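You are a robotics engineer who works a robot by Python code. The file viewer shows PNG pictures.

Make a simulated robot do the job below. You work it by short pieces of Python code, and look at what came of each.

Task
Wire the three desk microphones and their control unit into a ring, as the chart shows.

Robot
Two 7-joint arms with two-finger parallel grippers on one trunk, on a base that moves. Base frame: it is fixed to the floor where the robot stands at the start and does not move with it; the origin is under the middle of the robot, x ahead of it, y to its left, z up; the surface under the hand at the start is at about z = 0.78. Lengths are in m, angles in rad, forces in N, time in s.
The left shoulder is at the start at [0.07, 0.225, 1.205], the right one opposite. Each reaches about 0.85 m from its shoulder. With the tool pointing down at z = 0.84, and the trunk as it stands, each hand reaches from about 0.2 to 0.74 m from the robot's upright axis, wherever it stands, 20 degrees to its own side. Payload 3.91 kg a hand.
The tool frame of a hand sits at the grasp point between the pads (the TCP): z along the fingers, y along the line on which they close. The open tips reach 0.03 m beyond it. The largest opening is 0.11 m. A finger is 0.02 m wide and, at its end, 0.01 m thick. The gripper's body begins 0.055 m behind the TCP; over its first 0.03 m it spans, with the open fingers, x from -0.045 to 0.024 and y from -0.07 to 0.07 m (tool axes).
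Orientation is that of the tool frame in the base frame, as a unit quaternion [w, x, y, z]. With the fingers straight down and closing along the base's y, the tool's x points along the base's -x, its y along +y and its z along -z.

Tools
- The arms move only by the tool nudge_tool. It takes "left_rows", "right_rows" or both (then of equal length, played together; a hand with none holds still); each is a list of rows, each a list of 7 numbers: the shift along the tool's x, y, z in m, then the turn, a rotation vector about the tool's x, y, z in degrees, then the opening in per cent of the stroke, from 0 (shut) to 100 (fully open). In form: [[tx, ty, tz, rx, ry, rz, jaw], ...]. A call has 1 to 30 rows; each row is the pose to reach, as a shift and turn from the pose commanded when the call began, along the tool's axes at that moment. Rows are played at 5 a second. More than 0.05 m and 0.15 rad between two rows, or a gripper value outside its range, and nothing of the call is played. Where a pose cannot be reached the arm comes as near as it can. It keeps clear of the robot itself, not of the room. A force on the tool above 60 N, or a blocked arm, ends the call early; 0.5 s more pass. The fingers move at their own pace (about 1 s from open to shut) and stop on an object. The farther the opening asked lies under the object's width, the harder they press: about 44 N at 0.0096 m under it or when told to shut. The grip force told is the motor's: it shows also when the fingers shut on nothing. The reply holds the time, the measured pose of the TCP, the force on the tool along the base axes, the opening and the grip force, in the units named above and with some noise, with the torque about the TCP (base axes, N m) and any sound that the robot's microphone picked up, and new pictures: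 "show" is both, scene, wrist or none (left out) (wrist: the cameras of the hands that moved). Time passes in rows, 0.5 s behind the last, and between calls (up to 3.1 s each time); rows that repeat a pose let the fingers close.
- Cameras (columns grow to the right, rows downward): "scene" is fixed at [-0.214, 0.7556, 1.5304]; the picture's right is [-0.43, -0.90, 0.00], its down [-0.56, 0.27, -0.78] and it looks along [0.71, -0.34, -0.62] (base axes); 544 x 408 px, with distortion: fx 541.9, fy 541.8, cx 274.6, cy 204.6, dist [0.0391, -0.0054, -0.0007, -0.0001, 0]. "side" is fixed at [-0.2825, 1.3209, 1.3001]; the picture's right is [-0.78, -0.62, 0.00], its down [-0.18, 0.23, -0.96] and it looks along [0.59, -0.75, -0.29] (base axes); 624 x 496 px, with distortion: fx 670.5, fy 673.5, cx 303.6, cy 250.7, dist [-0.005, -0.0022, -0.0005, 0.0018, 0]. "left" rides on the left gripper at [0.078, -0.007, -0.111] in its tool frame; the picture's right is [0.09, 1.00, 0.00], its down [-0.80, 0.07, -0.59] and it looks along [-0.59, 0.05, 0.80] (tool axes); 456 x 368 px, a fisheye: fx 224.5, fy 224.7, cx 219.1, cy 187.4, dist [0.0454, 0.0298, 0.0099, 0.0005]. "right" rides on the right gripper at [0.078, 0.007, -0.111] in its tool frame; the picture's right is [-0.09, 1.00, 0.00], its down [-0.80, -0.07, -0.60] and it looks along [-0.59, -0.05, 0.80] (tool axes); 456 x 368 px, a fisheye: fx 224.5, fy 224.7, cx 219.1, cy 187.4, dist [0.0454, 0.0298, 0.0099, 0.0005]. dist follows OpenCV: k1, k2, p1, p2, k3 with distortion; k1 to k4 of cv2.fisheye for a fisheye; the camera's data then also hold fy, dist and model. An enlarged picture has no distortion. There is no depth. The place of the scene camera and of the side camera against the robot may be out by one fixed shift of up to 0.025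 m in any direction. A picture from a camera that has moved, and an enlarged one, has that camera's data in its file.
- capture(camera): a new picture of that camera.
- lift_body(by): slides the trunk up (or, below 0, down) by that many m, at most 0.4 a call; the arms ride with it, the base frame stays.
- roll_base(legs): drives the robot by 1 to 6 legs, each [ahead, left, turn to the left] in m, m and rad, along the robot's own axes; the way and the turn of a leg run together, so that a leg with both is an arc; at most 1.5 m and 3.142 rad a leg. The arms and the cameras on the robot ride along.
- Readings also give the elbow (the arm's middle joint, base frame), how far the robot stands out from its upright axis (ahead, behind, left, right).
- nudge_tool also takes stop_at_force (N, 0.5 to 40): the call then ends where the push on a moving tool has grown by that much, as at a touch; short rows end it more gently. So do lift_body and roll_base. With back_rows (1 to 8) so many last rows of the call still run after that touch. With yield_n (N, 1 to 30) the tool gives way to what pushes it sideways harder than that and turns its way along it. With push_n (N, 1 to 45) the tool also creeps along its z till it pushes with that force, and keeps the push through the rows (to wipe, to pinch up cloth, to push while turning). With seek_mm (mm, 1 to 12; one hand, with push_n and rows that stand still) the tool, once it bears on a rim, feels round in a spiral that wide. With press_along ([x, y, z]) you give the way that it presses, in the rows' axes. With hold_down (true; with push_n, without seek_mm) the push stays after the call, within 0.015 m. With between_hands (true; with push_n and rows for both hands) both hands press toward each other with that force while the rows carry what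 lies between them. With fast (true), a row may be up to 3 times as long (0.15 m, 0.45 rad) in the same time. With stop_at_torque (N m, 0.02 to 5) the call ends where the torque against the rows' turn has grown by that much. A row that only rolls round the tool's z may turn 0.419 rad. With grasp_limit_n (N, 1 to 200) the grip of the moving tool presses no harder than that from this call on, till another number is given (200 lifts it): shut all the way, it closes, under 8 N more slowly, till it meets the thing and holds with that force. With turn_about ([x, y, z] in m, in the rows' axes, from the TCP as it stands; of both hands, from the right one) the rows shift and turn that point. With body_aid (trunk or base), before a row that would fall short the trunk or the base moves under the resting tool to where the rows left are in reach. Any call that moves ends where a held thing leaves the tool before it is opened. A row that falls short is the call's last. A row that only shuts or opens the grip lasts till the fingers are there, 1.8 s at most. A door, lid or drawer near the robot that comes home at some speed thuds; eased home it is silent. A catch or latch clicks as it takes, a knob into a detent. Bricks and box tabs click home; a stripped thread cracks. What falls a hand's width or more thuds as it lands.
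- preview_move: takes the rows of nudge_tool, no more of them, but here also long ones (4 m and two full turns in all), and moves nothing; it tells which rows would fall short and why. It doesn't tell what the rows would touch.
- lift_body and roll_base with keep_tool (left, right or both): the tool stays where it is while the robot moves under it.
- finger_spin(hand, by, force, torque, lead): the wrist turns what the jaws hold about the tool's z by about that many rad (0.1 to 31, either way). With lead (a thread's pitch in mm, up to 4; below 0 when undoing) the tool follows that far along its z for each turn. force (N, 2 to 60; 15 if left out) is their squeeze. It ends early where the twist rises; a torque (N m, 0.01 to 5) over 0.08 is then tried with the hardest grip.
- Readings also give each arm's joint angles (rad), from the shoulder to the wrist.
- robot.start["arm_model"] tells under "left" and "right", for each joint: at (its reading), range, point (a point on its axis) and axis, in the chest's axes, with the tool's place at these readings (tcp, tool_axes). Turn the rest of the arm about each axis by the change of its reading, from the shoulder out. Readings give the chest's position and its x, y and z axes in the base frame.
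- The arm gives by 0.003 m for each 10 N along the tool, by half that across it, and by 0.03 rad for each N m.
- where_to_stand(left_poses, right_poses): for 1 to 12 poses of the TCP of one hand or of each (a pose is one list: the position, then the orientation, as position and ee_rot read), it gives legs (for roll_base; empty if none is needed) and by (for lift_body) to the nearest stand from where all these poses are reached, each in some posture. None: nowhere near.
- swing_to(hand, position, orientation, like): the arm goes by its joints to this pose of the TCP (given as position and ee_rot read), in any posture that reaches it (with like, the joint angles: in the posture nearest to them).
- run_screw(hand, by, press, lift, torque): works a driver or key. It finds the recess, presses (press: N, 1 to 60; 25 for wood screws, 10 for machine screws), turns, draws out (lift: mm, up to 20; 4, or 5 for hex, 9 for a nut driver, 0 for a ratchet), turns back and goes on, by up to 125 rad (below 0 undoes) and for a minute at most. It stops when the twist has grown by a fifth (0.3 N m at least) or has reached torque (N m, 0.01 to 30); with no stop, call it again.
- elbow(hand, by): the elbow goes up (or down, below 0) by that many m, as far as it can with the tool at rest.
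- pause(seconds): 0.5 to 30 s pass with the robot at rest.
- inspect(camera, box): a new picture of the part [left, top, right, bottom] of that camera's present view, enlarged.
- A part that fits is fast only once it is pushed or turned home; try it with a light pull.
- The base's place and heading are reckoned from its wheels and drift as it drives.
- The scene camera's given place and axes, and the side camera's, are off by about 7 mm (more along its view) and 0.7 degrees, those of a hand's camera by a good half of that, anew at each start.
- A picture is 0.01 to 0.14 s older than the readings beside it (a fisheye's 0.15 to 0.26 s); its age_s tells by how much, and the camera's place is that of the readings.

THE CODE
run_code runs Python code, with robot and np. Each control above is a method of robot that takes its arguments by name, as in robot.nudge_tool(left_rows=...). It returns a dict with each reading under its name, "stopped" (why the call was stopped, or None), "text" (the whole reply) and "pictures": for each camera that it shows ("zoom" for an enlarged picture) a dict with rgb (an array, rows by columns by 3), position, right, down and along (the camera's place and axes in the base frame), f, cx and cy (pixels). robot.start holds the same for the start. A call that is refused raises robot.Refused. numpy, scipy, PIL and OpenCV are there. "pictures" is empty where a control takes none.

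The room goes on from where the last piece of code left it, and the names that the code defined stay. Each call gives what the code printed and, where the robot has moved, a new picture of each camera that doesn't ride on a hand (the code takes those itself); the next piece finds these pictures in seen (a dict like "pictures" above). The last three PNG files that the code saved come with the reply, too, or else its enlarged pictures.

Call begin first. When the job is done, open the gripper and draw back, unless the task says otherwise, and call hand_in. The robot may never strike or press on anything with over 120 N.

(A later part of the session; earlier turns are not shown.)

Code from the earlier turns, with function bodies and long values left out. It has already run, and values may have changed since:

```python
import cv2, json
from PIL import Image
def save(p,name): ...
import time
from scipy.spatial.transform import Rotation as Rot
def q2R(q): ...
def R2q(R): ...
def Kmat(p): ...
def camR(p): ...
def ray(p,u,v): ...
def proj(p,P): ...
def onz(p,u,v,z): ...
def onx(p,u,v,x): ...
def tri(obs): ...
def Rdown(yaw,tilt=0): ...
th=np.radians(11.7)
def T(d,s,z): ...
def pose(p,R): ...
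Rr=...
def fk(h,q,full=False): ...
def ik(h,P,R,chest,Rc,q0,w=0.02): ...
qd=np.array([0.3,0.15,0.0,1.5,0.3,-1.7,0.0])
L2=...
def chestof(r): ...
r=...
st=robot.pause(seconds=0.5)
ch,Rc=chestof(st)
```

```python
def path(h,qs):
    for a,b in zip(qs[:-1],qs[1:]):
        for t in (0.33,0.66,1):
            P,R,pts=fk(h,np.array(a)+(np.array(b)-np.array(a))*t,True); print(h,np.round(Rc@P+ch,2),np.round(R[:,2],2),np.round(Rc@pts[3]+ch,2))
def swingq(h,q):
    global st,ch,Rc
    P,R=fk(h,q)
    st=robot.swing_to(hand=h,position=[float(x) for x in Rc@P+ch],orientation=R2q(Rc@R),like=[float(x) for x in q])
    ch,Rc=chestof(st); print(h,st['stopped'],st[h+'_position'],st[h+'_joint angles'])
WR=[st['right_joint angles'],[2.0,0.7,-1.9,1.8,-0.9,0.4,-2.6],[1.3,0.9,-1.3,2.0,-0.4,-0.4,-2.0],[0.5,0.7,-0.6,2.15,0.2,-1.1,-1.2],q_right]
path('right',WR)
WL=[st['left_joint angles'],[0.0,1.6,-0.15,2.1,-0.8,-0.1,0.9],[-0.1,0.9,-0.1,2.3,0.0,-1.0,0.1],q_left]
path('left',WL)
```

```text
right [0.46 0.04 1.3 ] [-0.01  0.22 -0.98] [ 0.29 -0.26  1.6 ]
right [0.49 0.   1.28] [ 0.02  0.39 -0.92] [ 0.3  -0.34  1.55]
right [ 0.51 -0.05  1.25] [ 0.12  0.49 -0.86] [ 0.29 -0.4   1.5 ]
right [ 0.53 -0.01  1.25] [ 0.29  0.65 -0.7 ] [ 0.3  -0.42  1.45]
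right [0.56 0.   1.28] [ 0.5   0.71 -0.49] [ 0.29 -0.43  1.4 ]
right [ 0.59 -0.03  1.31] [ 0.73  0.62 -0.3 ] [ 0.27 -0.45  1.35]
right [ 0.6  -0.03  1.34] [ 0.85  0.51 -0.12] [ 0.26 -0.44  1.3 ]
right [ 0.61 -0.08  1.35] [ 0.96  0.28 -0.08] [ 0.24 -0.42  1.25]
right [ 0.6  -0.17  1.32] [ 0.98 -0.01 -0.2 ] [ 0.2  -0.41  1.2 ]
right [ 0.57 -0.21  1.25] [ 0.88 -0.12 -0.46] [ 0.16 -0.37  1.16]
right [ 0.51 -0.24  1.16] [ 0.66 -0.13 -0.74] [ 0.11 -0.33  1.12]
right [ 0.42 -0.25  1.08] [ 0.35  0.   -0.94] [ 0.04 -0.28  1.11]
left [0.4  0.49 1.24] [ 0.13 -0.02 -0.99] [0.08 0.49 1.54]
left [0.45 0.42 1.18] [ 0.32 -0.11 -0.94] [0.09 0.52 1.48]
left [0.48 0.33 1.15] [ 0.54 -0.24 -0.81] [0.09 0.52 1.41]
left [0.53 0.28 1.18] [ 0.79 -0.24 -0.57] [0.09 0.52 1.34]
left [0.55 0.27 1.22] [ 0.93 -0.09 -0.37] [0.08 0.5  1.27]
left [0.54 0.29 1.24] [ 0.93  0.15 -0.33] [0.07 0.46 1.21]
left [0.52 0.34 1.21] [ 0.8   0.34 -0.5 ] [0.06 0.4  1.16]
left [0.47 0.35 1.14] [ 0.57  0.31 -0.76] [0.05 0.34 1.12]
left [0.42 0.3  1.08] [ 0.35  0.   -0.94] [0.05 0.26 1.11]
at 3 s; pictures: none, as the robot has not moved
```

```python
try:
    for q in WR[1:]: swingq('right',q)
    for q in WL[1:]: swingq('left',q)
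except robot.Refused as e: print('refused',e)
print(st['text'])
```

```text
right None [0.5133, -0.0536, 1.2464] [1.995, 0.719, -1.887, 1.819, -0.911, 0.391, -2.608]
right None [0.5907, -0.0284, 1.3074] [1.297, 0.911, -1.299, 2.011, -0.394, -0.401, -2.002]
right None [0.6044, -0.1728, 1.3177] [1.218, 1.061, -1.29, 2.161, -0.211, -1.1, -0.283]
refused it found no way there; nothing moved
clock: 11.0
left_position: [0.358, 0.52, 1.3296]
left_ee_rot: [-0.002, -0.001, 1.0, -0.001]
left_contact_force: [0.4, -0.7, 0.4]
left_torque: [-0.02, 0.01, -0.01]
left_grip_width: 0.1103
left_gripper_force: 0.0
left_joint angles: [0.127, 2.253, -0.155, 1.707, -1.471, 0.672, 1.642]
left_elbow: [0.066, 0.4585, 1.5908]
right_position: [0.6044, -0.1728, 1.3177]
right_ee_rot: [-0.362, 0.63, -0.453, 0.516]
right_contact_force: [-0.6, -0.4, 0.0]
right_torque: [0.0, 0.0, 0.02]
right_grip_width: 0.1101
right_gripper_force: 0.2
right_joint angles: [1.218, 1.061, -1.29, 2.161, -0.211, -1.1, -0.283]
right_elbow: [0.2222, -0.4757, 1.3525]
trunk travel left (down, up): [-0.9, 0.04]
robot x, y, heading: [-0.0017, -0.0038, 0.0]
stands out: [0.646, 0.265, 0.59, 0.547]
chest position: [0.0048, 0.0012, 1.4024]
chest axes: [[1.0, 0.0, -0.0033], [0.0, 1.0, -0.0008], [0.0033, 0.0008, 1.0]]
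at 11 s; pictures: scene, side
```

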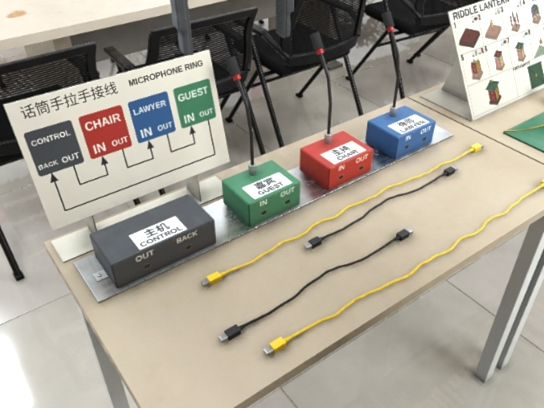

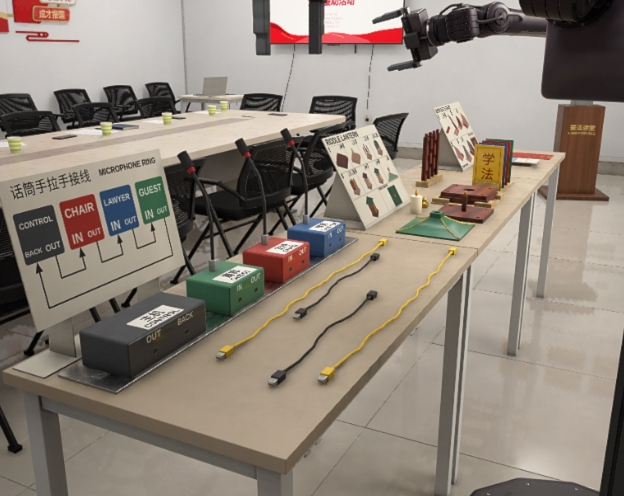

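```python
def cur(h,s=None):
    s=s or st; return np.array(s[h+'_position']),q2R(s[h+'_ee_rot'])
def relrow(p0,R0,p,R,jaw):
    return [float(x) for x in np.r_[R0.T@(p-p0),np.degrees(Rot.from_matrix(R0.T@R).as_rotvec()),jaw]]
p0,R0=cur('right')
for P,tl in [([0.42,-0.25,1.08],20),([0.5,-0.25,1.08],40),([0.5,-0.25,1.0],0)]:
    r=robot.preview_move(right_rows=[relrow(p0,R0,np.array(P),Rdown(0,np.radians(tl)),100)]); print(r)
```

```text
{'stopped': None, 'text': 'every row is in reach', 'every row is in reach': '', 'pictures': {}}
{'stopped': None, 'text': 'every row is in reach', 'every row is in reach': '', 'pictures': {}}
{'stopped': None, 'text': 'every row is in reach', 'every row is in reach': '', 'pictures': {}}
at 11 s; pictures: scene, side
```

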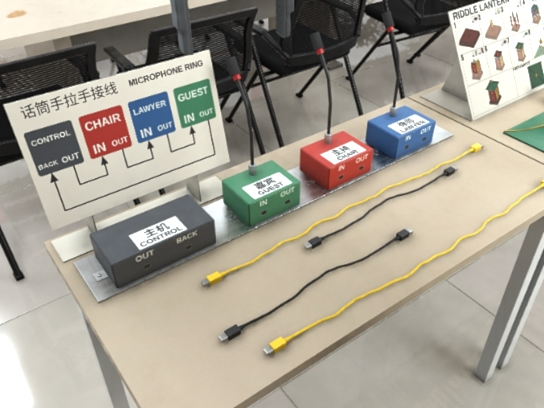

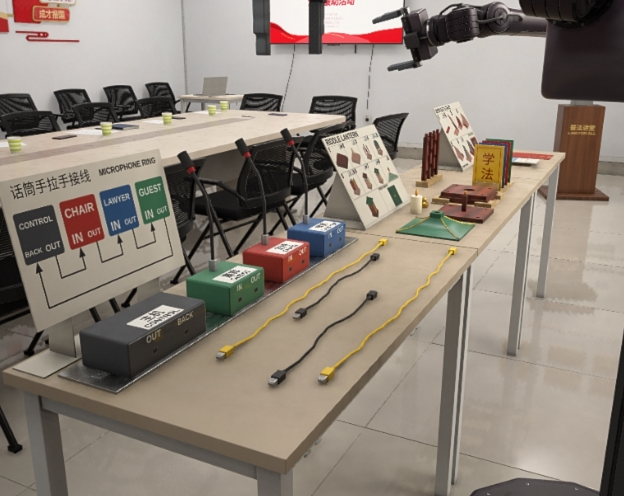

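```python
jawc={'left':100.,'right':100.}
def brief(s,hs=('left','right')):
    for h in hs:
        p,R=cur(h,s)
        print(f"{h}: p={p} z={np.round(R[:,2],3)} yaw={np.degrees(np.arctan2(-R[0,1],R[1,1])):.1f} F={s[h+'_contact_force']} w={s[h+'_grip_width']} g={s[h+'_gripper_force']} q={np.round(s[h+'_joint angles'],2)}")
    extra=[l for l in s['text'].split('\n') if not l.startswith(('clock','left_','right_','trunk tr','robot x','stands','chest'))]
    if s['stopped'] or extra: print('STOP:',s['stopped'],extra)
def upd(s):
    global st,ch,Rc
    st=s; ch,Rc=chestof(s); return s
def move(left=None,right=None,jaw=None,step=0.025,astep=0.1,hold=1,quiet=False,**kw):
    tg={h:t for h,t in (('left',left),('right',right)) if t is not None}
    if jaw is not None:
        for h in tg: jawc[h]=float(jaw)
    S={h:cur(h) for h in tg}; n=1
    for h,(P,R) in tg.items():
        n=max(n,int(np.ceil(np.linalg.norm(P-S[h][0])/step)),int(np.ceil(Rot.from_matrix(S[h][1].T@R).magnitude()/astep)))
    def at(h,t):
        P,R=tg[h]; p0,R0=S[h]
        return p0+(P-p0)*t, R0@Rot.from_rotvec(Rot.from_matrix(R0.T@R).as_rotvec()*t).as_matrix()
    ts=[(i+1)/n for i in range(n)]+[1.]*hold; t0=0
    while ts:
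        part,ts=ts[:30],ts[30:]
        rows={h+'_rows':[relrow(*at(h,t0),*at(h,t),jawc[h]) for t in part] for h in tg}
        upd(robot.nudge_tool(**rows,**kw)); t0=part[-1]
        if st['stopped']: break
    if not quiet or st['stopped']: brief(st,list(tg))
    return st
move(right=(np.array([0.45,-0.25,1.08]),Rdown(0,np.radians(15))))
print(st['right_elbow'])
```

```text
right: p=[ 0.4494 -0.2488  1.0822] z=[ 0.256 -0.003 -0.967] yaw=0.2 F=[0.8, 0.6, -0.4] w=0.1101 g=0.0 q=[ 1.82  1.04 -2.1   2.08 -1.09 -0.26  2.54]
STOP: None ["right joints allow a turn about the tool's z of: [0.524, -5.585]"]
[0.2309, -0.4754, 1.4341]
at 18 s; pictures: scene, side
```

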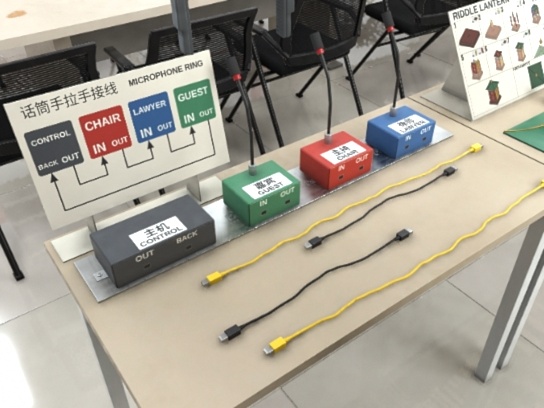

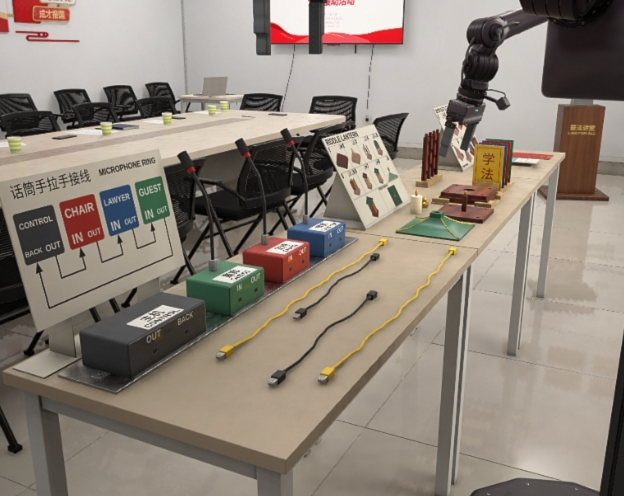

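```python
def brief(s,hs=('left','right')):
    for h in hs:
        p,R=cur(h,s)
        print(f"{h}: p={p} z={np.round(R[:,2],3)} yaw={np.degrees(np.arctan2(-R[0,1],R[1,1])):.1f} F={s[h+'_contact_force']} w={s[h+'_grip_width']} g={s[h+'_gripper_force']} q={np.round(s[h+'_joint angles'],2)}")
    extra=[l for l in s['text'].split('\n') if not l.startswith(('clock','left_','right_','trunk tr','robot x','stands','chest')) and 'joints allow' not in l]
    if s['stopped'] or extra: print('STOP:',s['stopped'],extra)
move(left=(np.array([0.40,0.33,1.17]),Rdown(0,np.radians(5))),right=(np.array([0.40,-0.22,1.17]),Rdown(0,np.radians(5))))
upd(robot.roll_base(legs=[[0.0,0.145,0.0],[0,0,0.197],[0.105,-0.0,0]])); print(st['text'])
```

```text
left: p=[0.3998 0.3315 1.171 ] z=[ 0.088  0.    -0.996] yaw=-0.0 F=[-0.4, 0.2, -0.2] w=0.1103 g=0.1 q=[-0.36  2.19  0.19  2.19 -0.98  0.26  2.47]
right: p=[ 0.3985 -0.2218  1.1678] z=[ 0.092  0.002 -0.996] yaw=0.0 F=[-0.3, 0.4, -0.5] w=0.1101 g=0.1 q=[ 2.08  1.   -2.04  2.23 -1.34  0.1   2.76]
clock: 25.6
left_position: [0.4302, 0.57, 1.1702]
left_ee_rot: [0.042, -0.099, 0.994, 0.004]
left_contact_force: [-0.5, 0.5, 1.0]
left_torque: [0.02, -0.04, 0.01]
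left_grip_width: 0.1103
left_gripper_force: 0.1
left_joint angles: [-0.358, 2.189, 0.19, 2.19, -0.983, 0.262, 2.47]
left_elbow: [0.1583, 0.6521, 1.5616]
right_position: [0.5373, 0.0266, 1.1675]
right_ee_rot: [0.045, -0.1, 0.994, 0.005]
right_contact_force: [0.3, 0.2, 0.2]
right_torque: [0.01, -0.04, 0.01]
right_grip_width: 0.1101
right_gripper_force: 0.1
right_joint angles: [2.079, 1.005, -2.039, 2.234, -1.346, 0.103, 2.758]
right_elbow: [0.4185, -0.2452, 1.4807]
trunk travel left (down, up): [-0.898, 0.042]
robot x, y, heading: [0.0986, 0.1667, 0.2]
stands out: [0.443, 0.265, 0.549, 0.54]
chest position: [0.1103, 0.166, 1.4021]
chest axes: [[0.9802, 0.1979, -0.0046], [-0.1979, 0.9802, -0.0003], [0.0045, 0.0012, 1.0]]
at 26 s; pictures: scene, side
```

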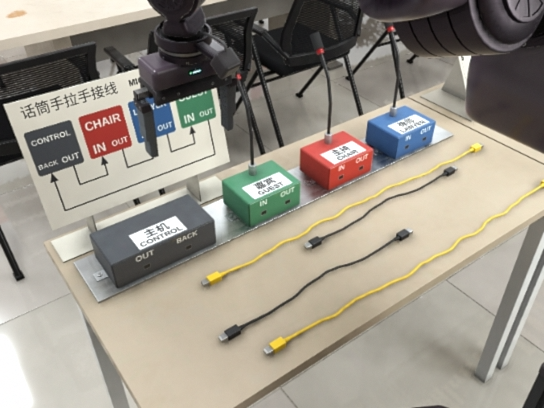

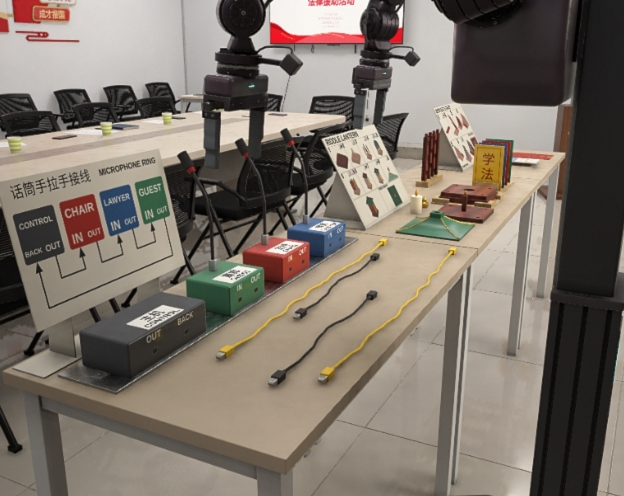

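```python
upd(robot.lift_body(by=-0.17))
th=0.2
def Tinv(P):
    P=np.array(P); return np.stack([P[...,0]*np.cos(th)+P[...,1]*np.sin(th),-P[...,0]*np.sin(th)+P[...,1]*np.cos(th),P[...,2]],-1)
D=np.radians
move(left=(T(0.60,0.37,0.93),Rdown(th,D(30))),right=(T(0.60,-0.07,0.93),Rdown(th,D(30))))
def cap(c,name=None):
    r=robot.capture(camera=c); p=r['pictures'][c]
    if name: save(p,name)
    return p
def zoom(c,box,name=None):
    r=robot.inspect(camera=c,box=[int(round(b)) for b in box]); p=r['pictures']['zoom']
    if name: save(p,name)
    return p
pl=cap('left','left.png'); pr=cap('right','right.png')
r=robot.inspect(camera='right',box=[150,100,300,220]); print(r.keys(), r['text']); save(r['pictures']['zoom'],'z.png'); print({k:v for k,v in r['pictures']['zoom'].items() if k!='rgb'})
```

```text
left: p=[0.5143 0.4806 0.9283] z=[ 0.488  0.098 -0.868] yaw=11.5 F=[0.5, -0.1, -0.8] w=0.1103 g=0.1 q=[-0.91  2.36  0.49  2.22 -0.65 -0.44  2.74]
right: p=[0.6019 0.0509 0.9297] z=[ 0.486  0.097 -0.869] yaw=11.4 F=[0.1, -0.1, -0.5] w=0.1101 g=0.0 q=[ 1.81  1.01 -2.1   2.19 -0.98 -0.55  2.62]
dict_keys(['stopped', 'text', '2.81 times; it has an f, cx and cy of its own', 'pictures']) 2.81 times; it has an f, cx and cy of its own
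{'position': array([0.4805, 0.0328, 0.9868]), 'right': array([-0.125 ,  0.9912,  0.0442]), 'down': array([0.4072, 0.0106, 0.9133]), 'along': array([ 0.9047,  0.1321, -0.405 ]), 'f': 631.2, 'cx': 208.7, 'cy': 313.2, 'age_s': 0.233}
at 31 s; pictures: scene, side, left.png, right.png, z.png
```

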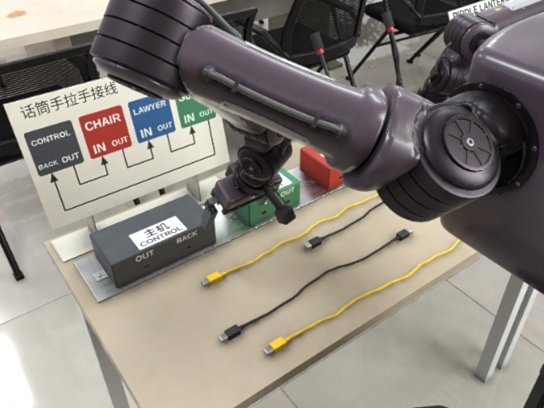

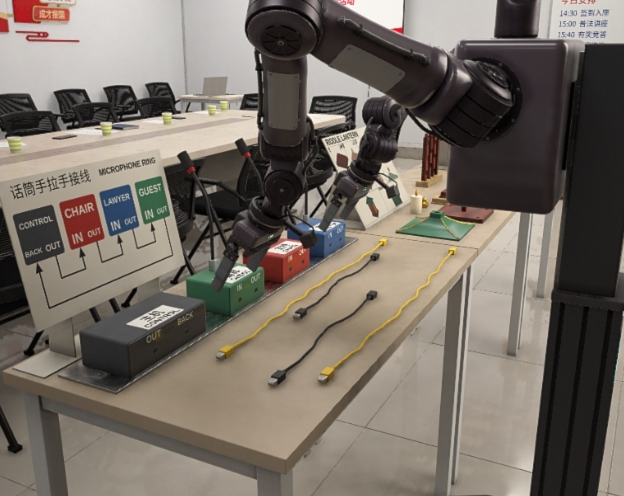

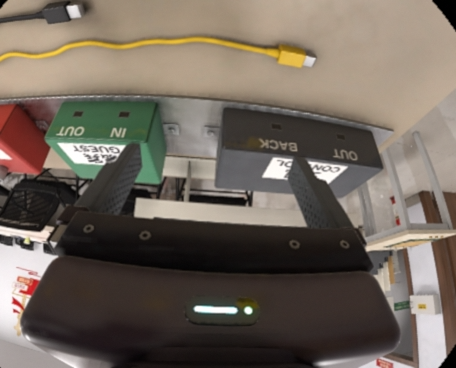

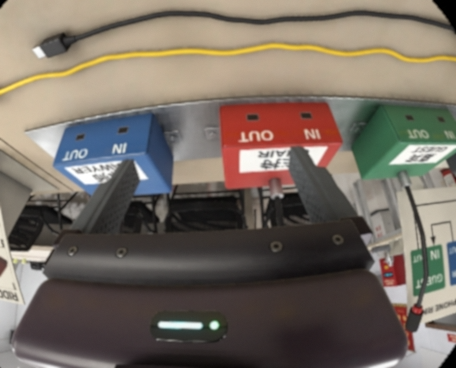

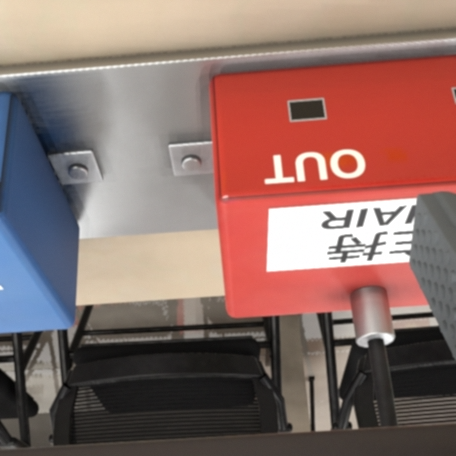

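```python
def zat(c,P,half=38,name=None,p=None):
    p=p or cap(c); u,v=proj(p,P)[0]; H,W=p['rgb'].shape[:2]
    u=np.clip(u,half,W-half); v=np.clip(v,half,H-half)
    return zoom(c,[u-half,v-half,u+half,v+half],name)
def big(p,name,k=2):
    im=p['rgb'] if isinstance(p,dict) else p
    Image.fromarray(im).resize((im.shape[1]*k,im.shape[0]*k),Image.BICUBIC).save(name)
z=zoom('right',[225,90,285,145]); big(z,'z1.png'); print(z['f'],z['rgb'].shape)
z=zoom('left',[262,25,332,85]); big(z,'z2.png'); print(z['f'],z['rgb'].shape)
z=zoom('left',[60,90,150,150]); big(z,'z3.png'); print(z['f'],z['rgb'].shape)
```

```text
1562.2 (456, 456, 3)
1060.5 (456, 456, 3)
824.7 (456, 456, 3)
at 31 s; pictures: z1.png, z2.png, z3.png
```

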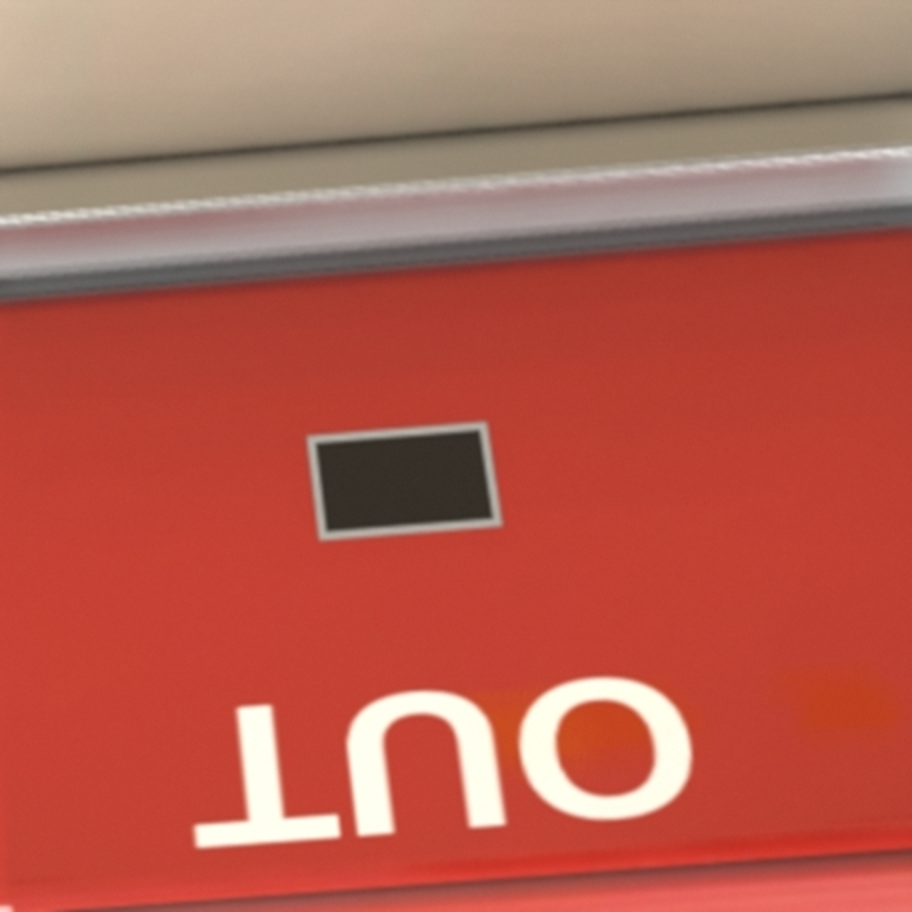

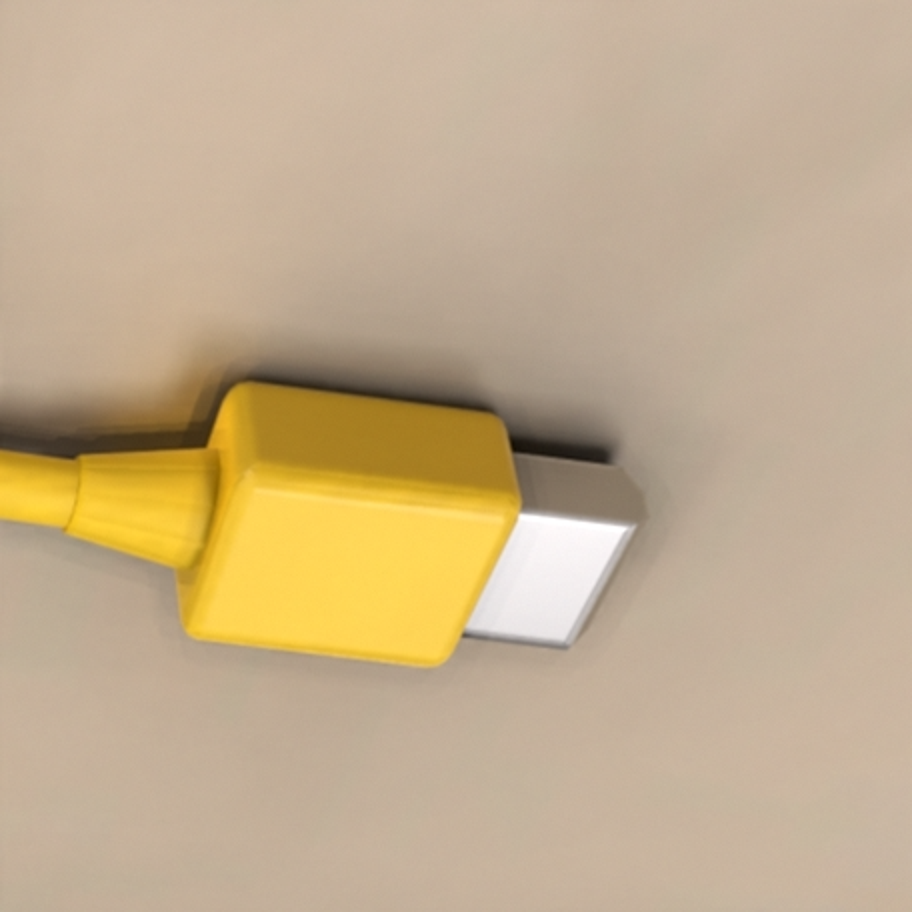

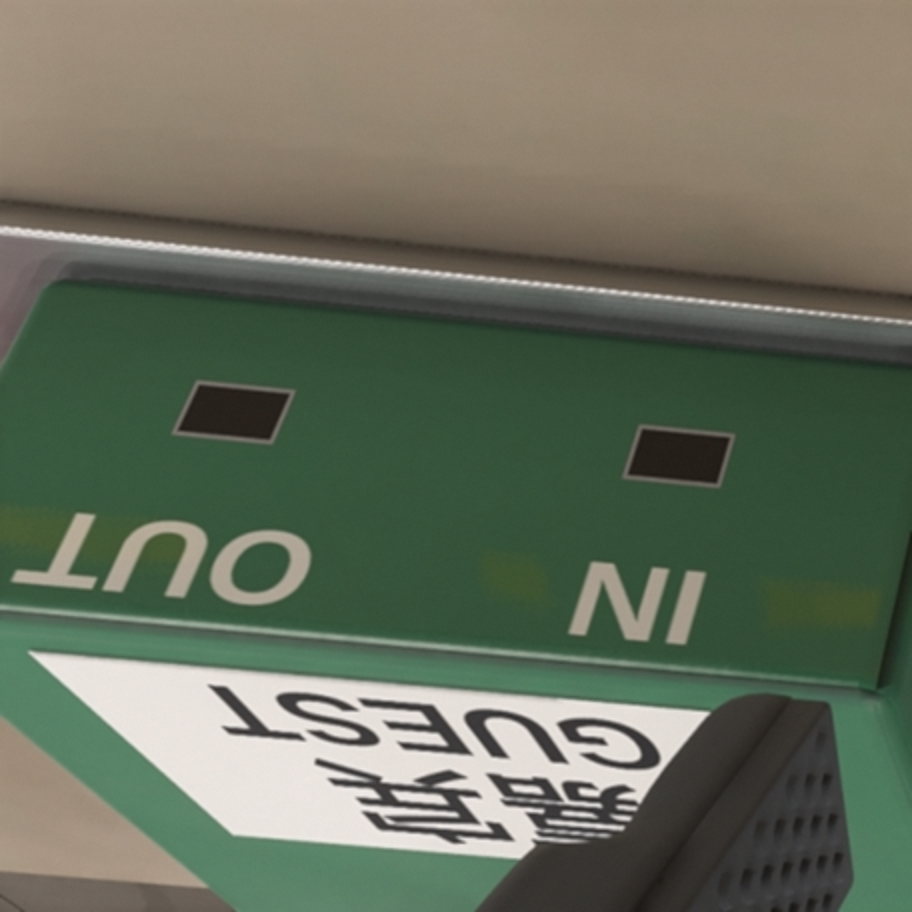

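```python
t0=time.time()
for i in range(4):
    p=cap('right'); print(p['position'],p['along'],p['right'])
print(time.time()-t0)
for i in range(5):
    s=robot.pause(seconds=0.5); print(s['right_position'],s['right_ee_rot'],s['right_contact_force'],s['left_position'],s['left_ee_rot'], cap('right')['position'])
print(time.time()-t0)
for n,pp,uv in [('L OUT',pr,(80,137)),('L IN',pr,(123,130)),('CH OUT',pr,(253,117)),('CH IN',pr,(306,115)),('G OUT',pr,(409,117)),('G OUT',pl,(77,114)),('G IN',pl,(124,115)),('C BACK',pl,(276,126)),('C OUT',pl,(341,137))]:
    print(n,Tinv(onz(pp,*uv,0.807)))
P,e=tri([(pr,409,117),(pl,77,114)]); print(Tinv(P),e)
```

```text
[0.4805 0.0328 0.9868] [ 0.9047  0.1321 -0.405 ] [-0.125   0.9912  0.0442]
[0.4805 0.0328 0.9868] [ 0.9047  0.1321 -0.405 ] [-0.125   0.9912  0.0442]
[0.4805 0.0328 0.9868] [ 0.9047  0.1321 -0.405 ] [-0.125   0.9912  0.0442]
[0.4805 0.0328 0.9868] [ 0.9047  0.1321 -0.405 ] [-0.125   0.9912  0.0442]
7.7739574909210205
[0.6019, 0.0508, 0.9296] [0.255, -0.096, 0.962, 0.025] [-0.2, 0.4, 0.6] [0.5143, 0.4805, 0.9283] [0.256, -0.097, 0.961, 0.025] [0.4804 0.0327 0.9868]
[0.602, 0.0508, 0.9297] [0.255, -0.096, 0.962, 0.025] [-0.2, -0.5, 0.7] [0.5143, 0.4805, 0.9283] [0.256, -0.097, 0.961, 0.025] [0.4805 0.0327 0.9868]
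[0.602, 0.0508, 0.9297] [0.255, -0.096, 0.962, 0.025] [0.4, -0.2, -0.1] [0.5143, 0.4805, 0.9283] [0.256, -0.097, 0.961, 0.025] [0.4805 0.0327 0.9868]
[0.602, 0.0508, 0.9296] [0.255, -0.096, 0.962, 0.025] [0.5, -0.2, -1.6] [0.5143, 0.4805, 0.9282] [0.256, -0.097, 0.961, 0.025] [0.4805 0.0327 0.9868]
[0.602, 0.0508, 0.9296] [0.255, -0.096, 0.962, 0.025] [-0.2, -0.7, 0.1] [0.5143, 0.4805, 0.9282] [0.256, -0.097, 0.961, 0.025] [0.4805 0.0327 0.9868]
23.20770788192749
L OUT [ 0.6812 -0.2606  0.807 ]
L IN [ 0.6817 -0.1935  0.807 ]
CH OUT [ 0.6831 -0.0301  0.807 ]
CH IN [0.6831 0.0363 0.807 ]
G OUT [0.6845 0.1991 0.807 ]
G OUT [0.6839 0.1843 0.807 ]
G IN [0.6858 0.2513 0.807 ]
C BACK [0.6863 0.44   0.807 ]
C OUT [0.6888 0.5348 0.807 ]
[0.6773 0.1901 0.813 ] [0.00017684484359590432, 0.00017684484359591044]
at 33 s; pictures: scene, side
```

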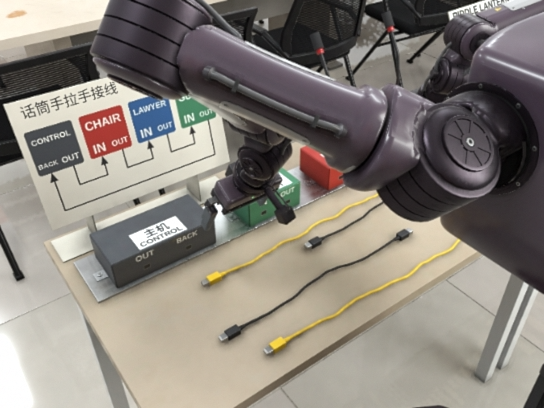

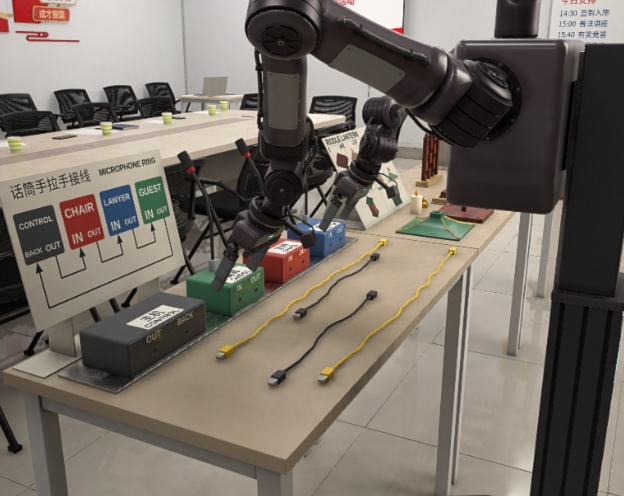

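```python
SOCK={'L OUT':[0.676,-0.253,0.813],'L IN':[0.676,-0.189,0.813],'CH OUT':[0.677,-0.031,0.813],'CH IN':[0.677,0.033,0.813],'G OUT':[0.677,0.190,0.813],'G IN':[0.679,0.254,0.813],'C BACK':[0.68,0.437,0.813],'C OUT':[0.682,0.529,0.813]}
SOCK={k:np.array(v) for k,v in SOCK.items()}
def Tv(a):
    a=np.array(a,float); return np.stack([a[...,0]*np.cos(th)-a[...,1]*np.sin(th),a[...,0]*np.sin(th)+a[...,1]*np.cos(th),a[...,2]],-1)
def rectify(p,O,eu,ev,hu,hv,res):
    us=np.arange(-hu,hu+res/2,res); vs=np.arange(-hv,hv+res/2,res)
    G=O+us[None,:,None]*eu+vs[:,None,None]*ev
    uv=proj(p,G.reshape(-1,3)).reshape(len(vs),len(us),2).astype(np.float32)
    return cv2.remap(p['rgb'],uv[...,0],uv[...,1],cv2.INTER_CUBIC),us,vs
def face(p,dsz,h=0.018,res=1e-4):
    return rectify(p,Tv(dsz),Tv([0,-1,0]),np.array([0,0,-1.]),h,h,res)
def findsock(p,dsz,h=0.018):
    im,us,vs=face(p,dsz,h); g=im.astype(np.float32).min(2)
    g=cv2.GaussianBlur(g,(0,0),1.0)
    rg=np.clip(g-cv2.morphologyEx(g,cv2.MORPH_OPEN,np.ones((21,21),np.uint8)),0,None)
    I=cv2.integral(rg.astype(np.float64))
    Hs=cv2.boxFilter(rg,-1,(90,3)); Vs=cv2.boxFilter(rg,-1,(3,70)); best=None
    for w in range(116,150,2):
        for hh in range(84,126,2):
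            a,b=w//2,hh//2
            sc_=np.sqrt(np.sqrt(np.abs(Hs[:-2*b,a:-a]*Hs[2*b:,a:-a]*Vs[b:-b,:-2*a]*Vs[b:-b,2*a:])))
            i,j=np.unravel_index(sc_.argmax(),sc_.shape)
            if best is None or sc_[i,j]>best[0]: best=(sc_[i,j],i+b,j+a,w,hh)
    s_,i,j,w,hh=best
    def pk(prof,c):
        x=np.arange(c-7,c+8); x=x[(x>=0)&(x<len(prof))]; y=prof[x]; y=np.clip(y-0.6*y.max(),0,None); return (x*y).sum()/max(y.sum(),1e-9)
    pv=rg[:,j-45:j+45].mean(1); ph=rg[i-35:i+35].mean(0)
    t,b_,l,r_=pk(pv,i-hh//2),pk(pv,i+hh//2),pk(ph,j-w//2),pk(ph,j+w//2)
    ci,cj=(t+b_)/2,(l+r_)/2
    P=np.array(dsz)+[0,-(us[0]+cj*1e-4),-(vs[0]+ci*1e-4)]
    vis=im.copy(); cv2.circle(vis,(int(cj),int(ci)),3,(0,255,255),-1)
    for x in (l,r_):
        for y in (t,b_): cv2.circle(vis,(int(x),int(y)),2,(255,0,255),-1)
    return P,(float(s_),(r_-l)/10,(b_-t)/10),vis
def mosaic(ims,name,nc=4):
    H=max(i.shape[0] for i in ims); W=max(i.shape[1] for i in ims); nr=(len(ims)+nc-1)//nc
    M=np.zeros((nr*H,min(nc,len(ims))*W,3),np.uint8)
    for k,i in enumerate(ims): M[k//nc*H:k//nc*H+i.shape[0],k%nc*W:k%nc*W+i.shape[1]]=i
    Image.fromarray(M).save(name)
OBS=[]
def observe(h,names,base=None):
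    base=base or cap(h); out=[]
    for n in names:
        z=zat(h,Tv(SOCK[n]),half=36,p=base); P,info,vis=findsock(z,SOCK[n])
        OBS.append(dict(h=h,n=n,z=z,uv=proj(z,Tv(P))[0],info=info,tcp=cur(h))); print(h,n,P,np.round(info,2)); out.append(vis)
    return out
t0=time.time()
ims=observe('right',['L OUT','L IN','CH OUT','CH IN'])+observe('left',['G OUT','G IN','C BACK','C OUT'])
mosaic(ims,'m.png'); print(time.time()-t0)
```

```text
right L OUT [ 0.676  -0.2575  0.8117] [75.34 14.13 10.03]
right L IN [ 0.676  -0.1919  0.8123] [95.93 14.03  9.99]
right CH OUT [ 0.677 -0.033  0.813] [100.82  13.87   9.9 ]
right CH IN [0.677  0.0318 0.8138] [91.06 13.8   9.9 ]
left G OUT [0.677  0.1915 0.813 ] [49.52 13.79  9.83]
left G IN [0.679  0.2545 0.812 ] [51.65 13.81  9.86]
left C BACK [0.68   0.4379 0.8135] [47.47 13.62  9.81]
left C OUT [0.682  0.5287 0.8129] [41.79 13.64  9.89]
21.038450956344604
at 33 s; pictures: m.png
```

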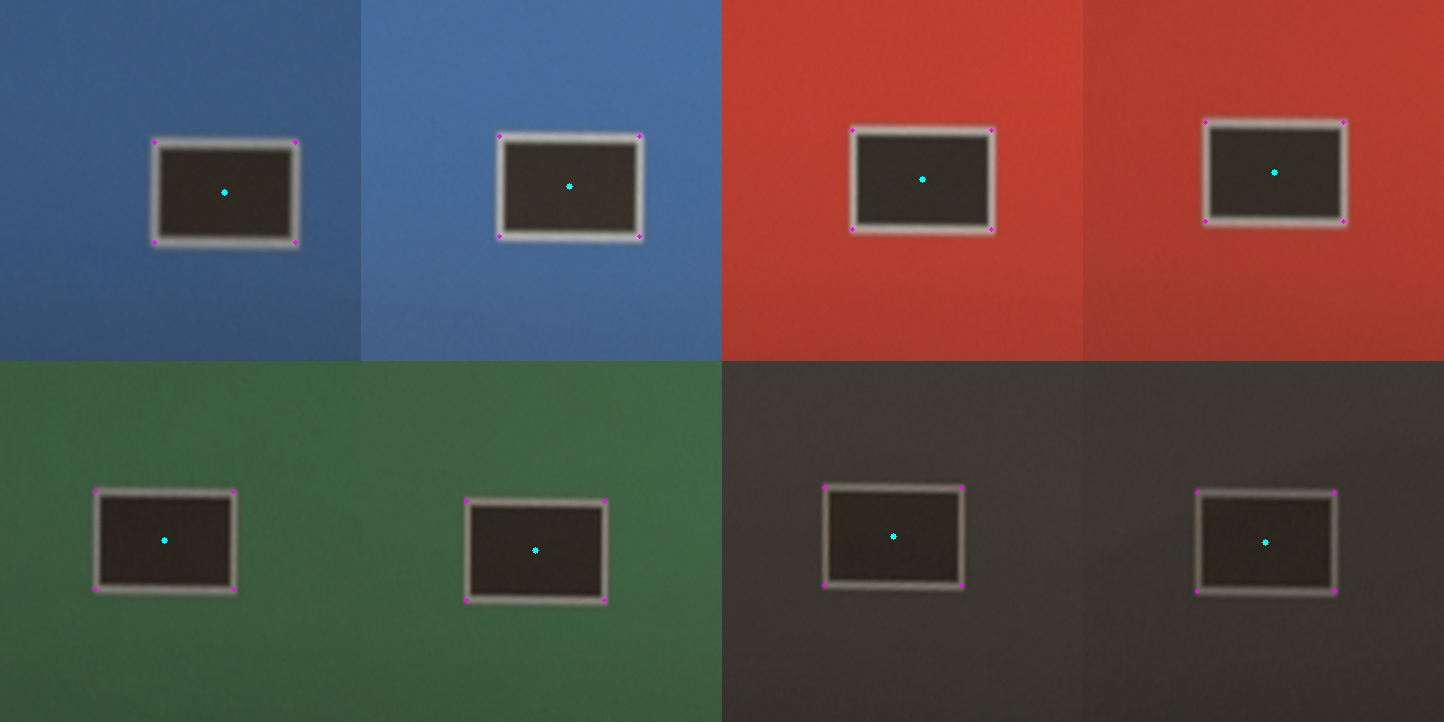

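```python
def tp(d,s,z,yaw=0,tilt=0): return (Tv([d,s,z]),Rdown(th+D(yaw),D(tilt)))
def visible(h,base,n):
    u,v=proj(base,Tv(SOCK[n]))[0]
    if not(45<u<411 and 40<v<205): return False
    if v>135 and (55<u<150 or 280<u<375): return False
    return np.linalg.norm(Tv(SOCK[n])-base['position'])<0.36
ims=[]
for ps in [(0.645,-0.11,0.875,0,0),(0.645,-0.22,0.865,0,0),(0.645,0.0,0.865,0,0),(0.61,-0.11,0.86,0,40),(0.6,0.02,0.88,30,25),(0.6,-0.2,0.88,-15,25),(0.6,-0.1,0.9,55,15),(0.62,-0.1,0.98,0,12),(0.62,0.1,0.89,15,20)]:
    move(right=tp(*ps),hold=3,stop_at_force=None) if False else move(right=tp(*ps),hold=3)
    if st['stopped']: break
    b=cap('right'); ims+=observe('right',[n for n in SOCK if visible('right',b,n)],b)
mosaic([cv2.resize(i,(180,180)) for i in ims],'m.png',8)
```

```text
right: p=[0.6551 0.0214 0.8745] z=[-0.     0.004 -1.   ] yaw=11.5 F=[-0.1, -0.5, 0.4] w=0.1101 g=0.1 q=[ 1.71  0.74 -2.1   1.57 -1.13  0.1   2.4 ]
right: p=[ 0.6749 -0.0886  0.8661] z=[ 0.007 -0.005 -1.   ] yaw=11.6 F=[-0.3, -0.5, 0.2] w=0.1101 g=0.1 q=[ 1.73  0.92 -2.16  1.47 -1.1   0.13  2.12]
right L OUT [ 0.676  -0.2535  0.8137] [102.44  13.93   9.93]
right L IN [ 0.676  -0.1887  0.8144] [105.36  13.81   9.88]
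right CH OUT [ 0.677  -0.0316  0.8143] [62.35 13.62  9.84]
right: p=[0.6365 0.1282 0.8667] z=[ 0.002  0.004 -1.   ] yaw=11.5 F=[0.4, -0.5, -0.8] w=0.1101 g=0.0 q=[ 1.65  0.48 -2.02  1.52 -1.15  0.09  2.6 ]
right L IN [ 0.676  -0.1949  0.8138] [60.46 14.25 10.03]
right CH OUT [ 0.677  -0.0358  0.8143] [89.83 13.91  9.87]
right CH IN [0.677  0.029  0.8151] [94.   13.77  9.81]
right G OUT [0.677  0.1846 0.8169] [27.18 13.63  9.88]
right: p=[0.617  0.0152 0.8593] z=[ 0.628  0.129 -0.767] yaw=11.4 F=[0.4, 0.1, 0.2] w=0.1101 g=0.0 q=[ 1.54  1.18 -2.2   2.13 -0.35 -0.78  2.05]
right: p=[0.5829 0.1384 0.8805] z=[ 0.316  0.274 -0.908] yaw=41.3 F=[-0.2, -0.1, -0.2] w=0.1101 g=0.1 q=[ 1.6   0.82 -2.02  2.03 -0.8  -0.42  2.11]
right CH IN [0.677  0.0301 0.816 ] [93.4  13.66  9.81]
right: p=[ 0.6286 -0.0776  0.8783] z=[ 0.425 -0.017 -0.905] yaw=-3.3 F=[0.4, 0.1, 0.9] w=0.1101 g=0.0 q=[ 1.63  1.31 -2.04  2.02 -0.9  -0.5   2.41]
right L OUT [ 0.676  -0.2552  0.8122] [94.05 14.17 10.11]
right L IN [ 0.676  -0.1892  0.8126] [88.34 14.1  10.09]
right CH OUT [ 0.677  -0.0295  0.8125] [77.19 13.9  10.  ]
right: p=[0.6074 0.0208 0.8999] z=[ 0.102  0.232 -0.967] yaw=66.1 F=[-0.1, 0.1, 0.8] w=0.1101 g=0.0 q=[ 1.74  1.08 -2.04  1.92 -0.98  0.    1.43]
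right L IN [ 0.676  -0.1874  0.8167] [99.91 13.64  9.78]
right CH OUT [ 0.677  -0.0325  0.8182] [83.85 13.48  9.72]
right CH IN [0.677  0.0301 0.8192] [58.1  13.42  9.69]
right: p=[0.6275 0.0259 0.9802] z=[ 0.204  0.043 -0.978] yaw=11.7 F=[-1.1, -0.4, 0.2] w=0.1101 g=0.1 q=[ 1.9   0.96 -1.94  1.96 -1.29 -0.04  2.54]
right L OUT [ 0.676  -0.2557  0.8102] [62.35 14.17 10.05]
right L IN [ 0.676  -0.1901  0.8111] [67.   14.05  9.98]
right CH OUT [ 0.677  -0.0315  0.8118] [65.41 13.82  9.9 ]
right CH IN [0.677  0.033  0.8129] [57.02 13.74  9.89]
right: p=[0.5881 0.2207 0.8885] z=[ 0.302  0.145 -0.942] yaw=26.2 F=[-0.5, -0.3, 0.5] w=0.1101 g=0.0 q=[ 1.63  0.42 -1.94  1.81 -1.07 -0.34  2.65]
at 57 s; pictures: scene, side, m.png
```

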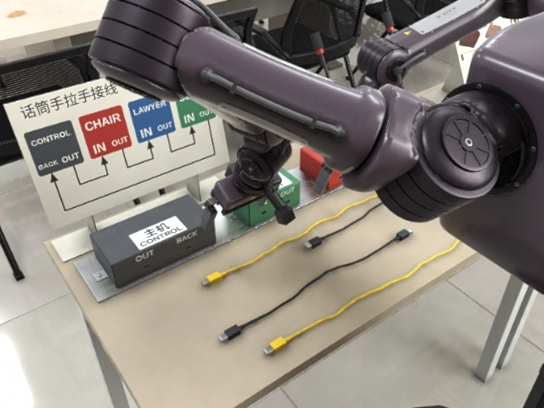

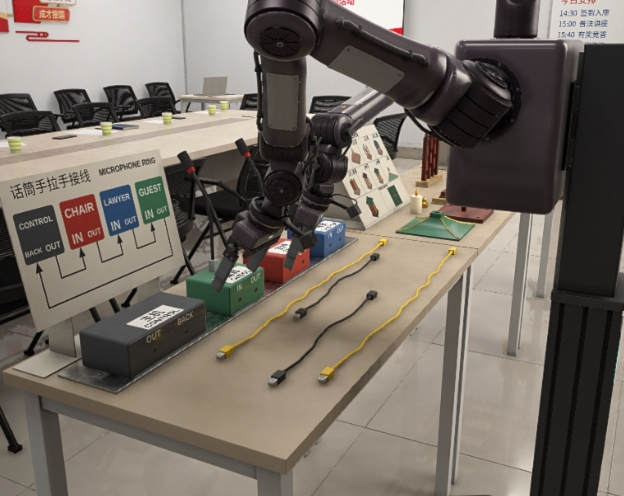

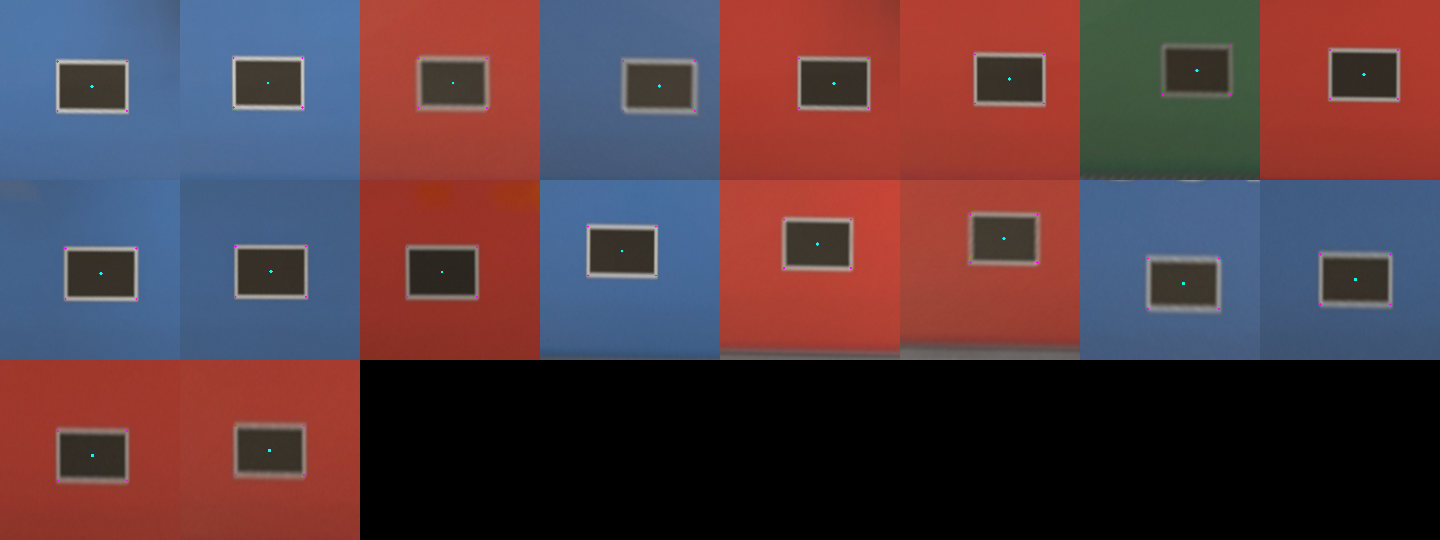

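```python
move(right=tp(0.55,-0.17,0.95,0,10))
ims=[]
for ps in [(0.645,0.48,0.875,0,0),(0.645,0.25,0.865,0,0),(0.62,0.48,0.86,0,40),(0.6,0.25,0.88,-30,25),(0.6,0.48,0.88,15,25),(0.6,0.45,0.9,-55,15),(0.62,0.36,0.98,0,12),(0.62,0.22,0.865,0,38)]:
    move(left=tp(*ps),hold=3)
    if st['stopped']: break
    b=cap('left'); ims+=observe('left',[n for n in SOCK if visible('left',b,n)],b)
mosaic([cv2.resize(i,(180,180)) for i in ims],'m.png',8)
```

```text
right: p=[ 0.5738 -0.0593  0.9502] z=[ 0.172  0.038 -0.984] yaw=11.6 F=[0.4, -0.1, -0.3] w=0.1101 g=0.0 q=[ 1.84  1.31 -1.96  2.13 -1.3  -0.13  2.36]
left: p=[0.5344 0.5982 0.8784] z=[ 0.002  0.004 -1.   ] yaw=11.5 F=[-0.3, -0.1, -0.4] w=0.1103 g=0.1 q=[-1.09  2.46  0.44  1.6  -0.74  0.34  2.42]
left C BACK [0.68   0.4397 0.8131] [55.4  13.61  9.69]
left C OUT [0.682  0.5295 0.8113] [41.6  13.63  9.79]
left: p=[0.5487 0.5251 0.8736] z=[ 0.002  0.004 -1.   ] yaw=11.5 F=[0.0, 0.5, 0.3] w=0.1103 g=0.2 q=[-1.17  2.55  0.59  1.64 -0.81  0.28  2.56]
STOP: None ['left hand out of reach, approached as far as the arm can: row 4 (row 4: joint 1, 2 at its end (1 is at the shoulder); short by 0.018 m and 0.0 rad)']
left C BACK [0.68   0.4388 0.8127] [44.13 13.57  9.73]
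left: p=[0.5131 0.5943 0.8596] z=[ 0.633  0.123 -0.764] yaw=11.2 F=[-0.3, 1.0, 0.4] w=0.1103 g=0.1 q=[-1.04  2.    0.24  2.02 -0.09 -0.52  2.04]
left C BACK [0.68   0.4381 0.8119] [58.71 13.87  9.93]
left C OUT [0.682  0.5295 0.8117] [56.35 13.88  9.98]
left: p=[0.5381 0.3834 0.8797] z=[ 0.428 -0.117 -0.896] yaw=-15.8 F=[0.6, 0.4, -0.1] w=0.1103 g=0.0 q=[-1.15  2.56  0.63  2.06 -0.49 -0.34  2.36]
STOP: None ['left hand out of reach, approached as far as the arm can: row 10 (row 10: joint 1, 2 at its end (1 is at the shoulder); short by 0.02 m and 0.052 rad)']
left G OUT [0.677  0.1914 0.8123] [54.1  13.79  9.79]
left G IN [0.679  0.2548 0.8113] [56.95 13.8   9.84]
left: p=[0.4956 0.5898 0.882 ] z=[ 0.381  0.183 -0.907] yaw=26.1 F=[-0.3, 0.1, -0.1] w=0.1103 g=0.1 q=[-0.95  2.12  0.39  2.05 -0.66 -0.37  2.63]
left C BACK [0.68   0.4386 0.8113] [53.2  13.7   9.82]
left C OUT [0.682 0.529 0.811] [48.37 13.67  9.85]
left: p=[0.4972 0.5598 0.8978] z=[ 0.182 -0.177 -0.967] yaw=-43.5 F=[-0.6, -0.2, -0.2] w=0.1103 g=0.0 q=[-0.84  2.25  0.27  1.91 -0.53  0.24  1.47]
left C BACK [0.68   0.4341 0.8084] [48.52 14.11 10.05]
left C OUT [0.682  0.5263 0.8067] [43.13 14.13 10.12]
left: p=[0.5376 0.4761 0.9795] z=[ 0.208  0.039 -0.977] yaw=11.5 F=[-0.5, -0.1, -0.8] w=0.1103 g=0.0 q=[-0.87  2.44  0.69  2.   -0.93  0.12  2.74]
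left G OUT [0.677  0.1909 0.8111] [31.9  13.86  9.94]
left G IN [0.679  0.2541 0.8091] [34.96 13.9   9.99]
left C BACK [0.68   0.4379 0.8108] [38.47 13.63  9.85]
left: p=[0.5496 0.4069 0.9217] z=[ 0.423  0.086 -0.902] yaw=11.6 F=[0.8, -0.4, -0.9] w=0.1103 g=0.1 q=[-1.16  2.56  0.84  2.06 -0.89 -0.35  2.93]
STOP: None ['left hand out of reach, approached as far as the arm can: row 5 (row 5: joint 1, 2 at its end (1 is at the shoulder); short by 0.02 m and 0.052 rad)']
left G OUT [0.677  0.193  0.8119] [59.2  13.77  9.82]
left G IN [0.679  0.2569 0.8109] [54.82 13.83  9.89]
left C OUT [0.682  0.532  0.8116] [32.82 13.62  9.92]
at 80 s; pictures: scene, side, m.png
```

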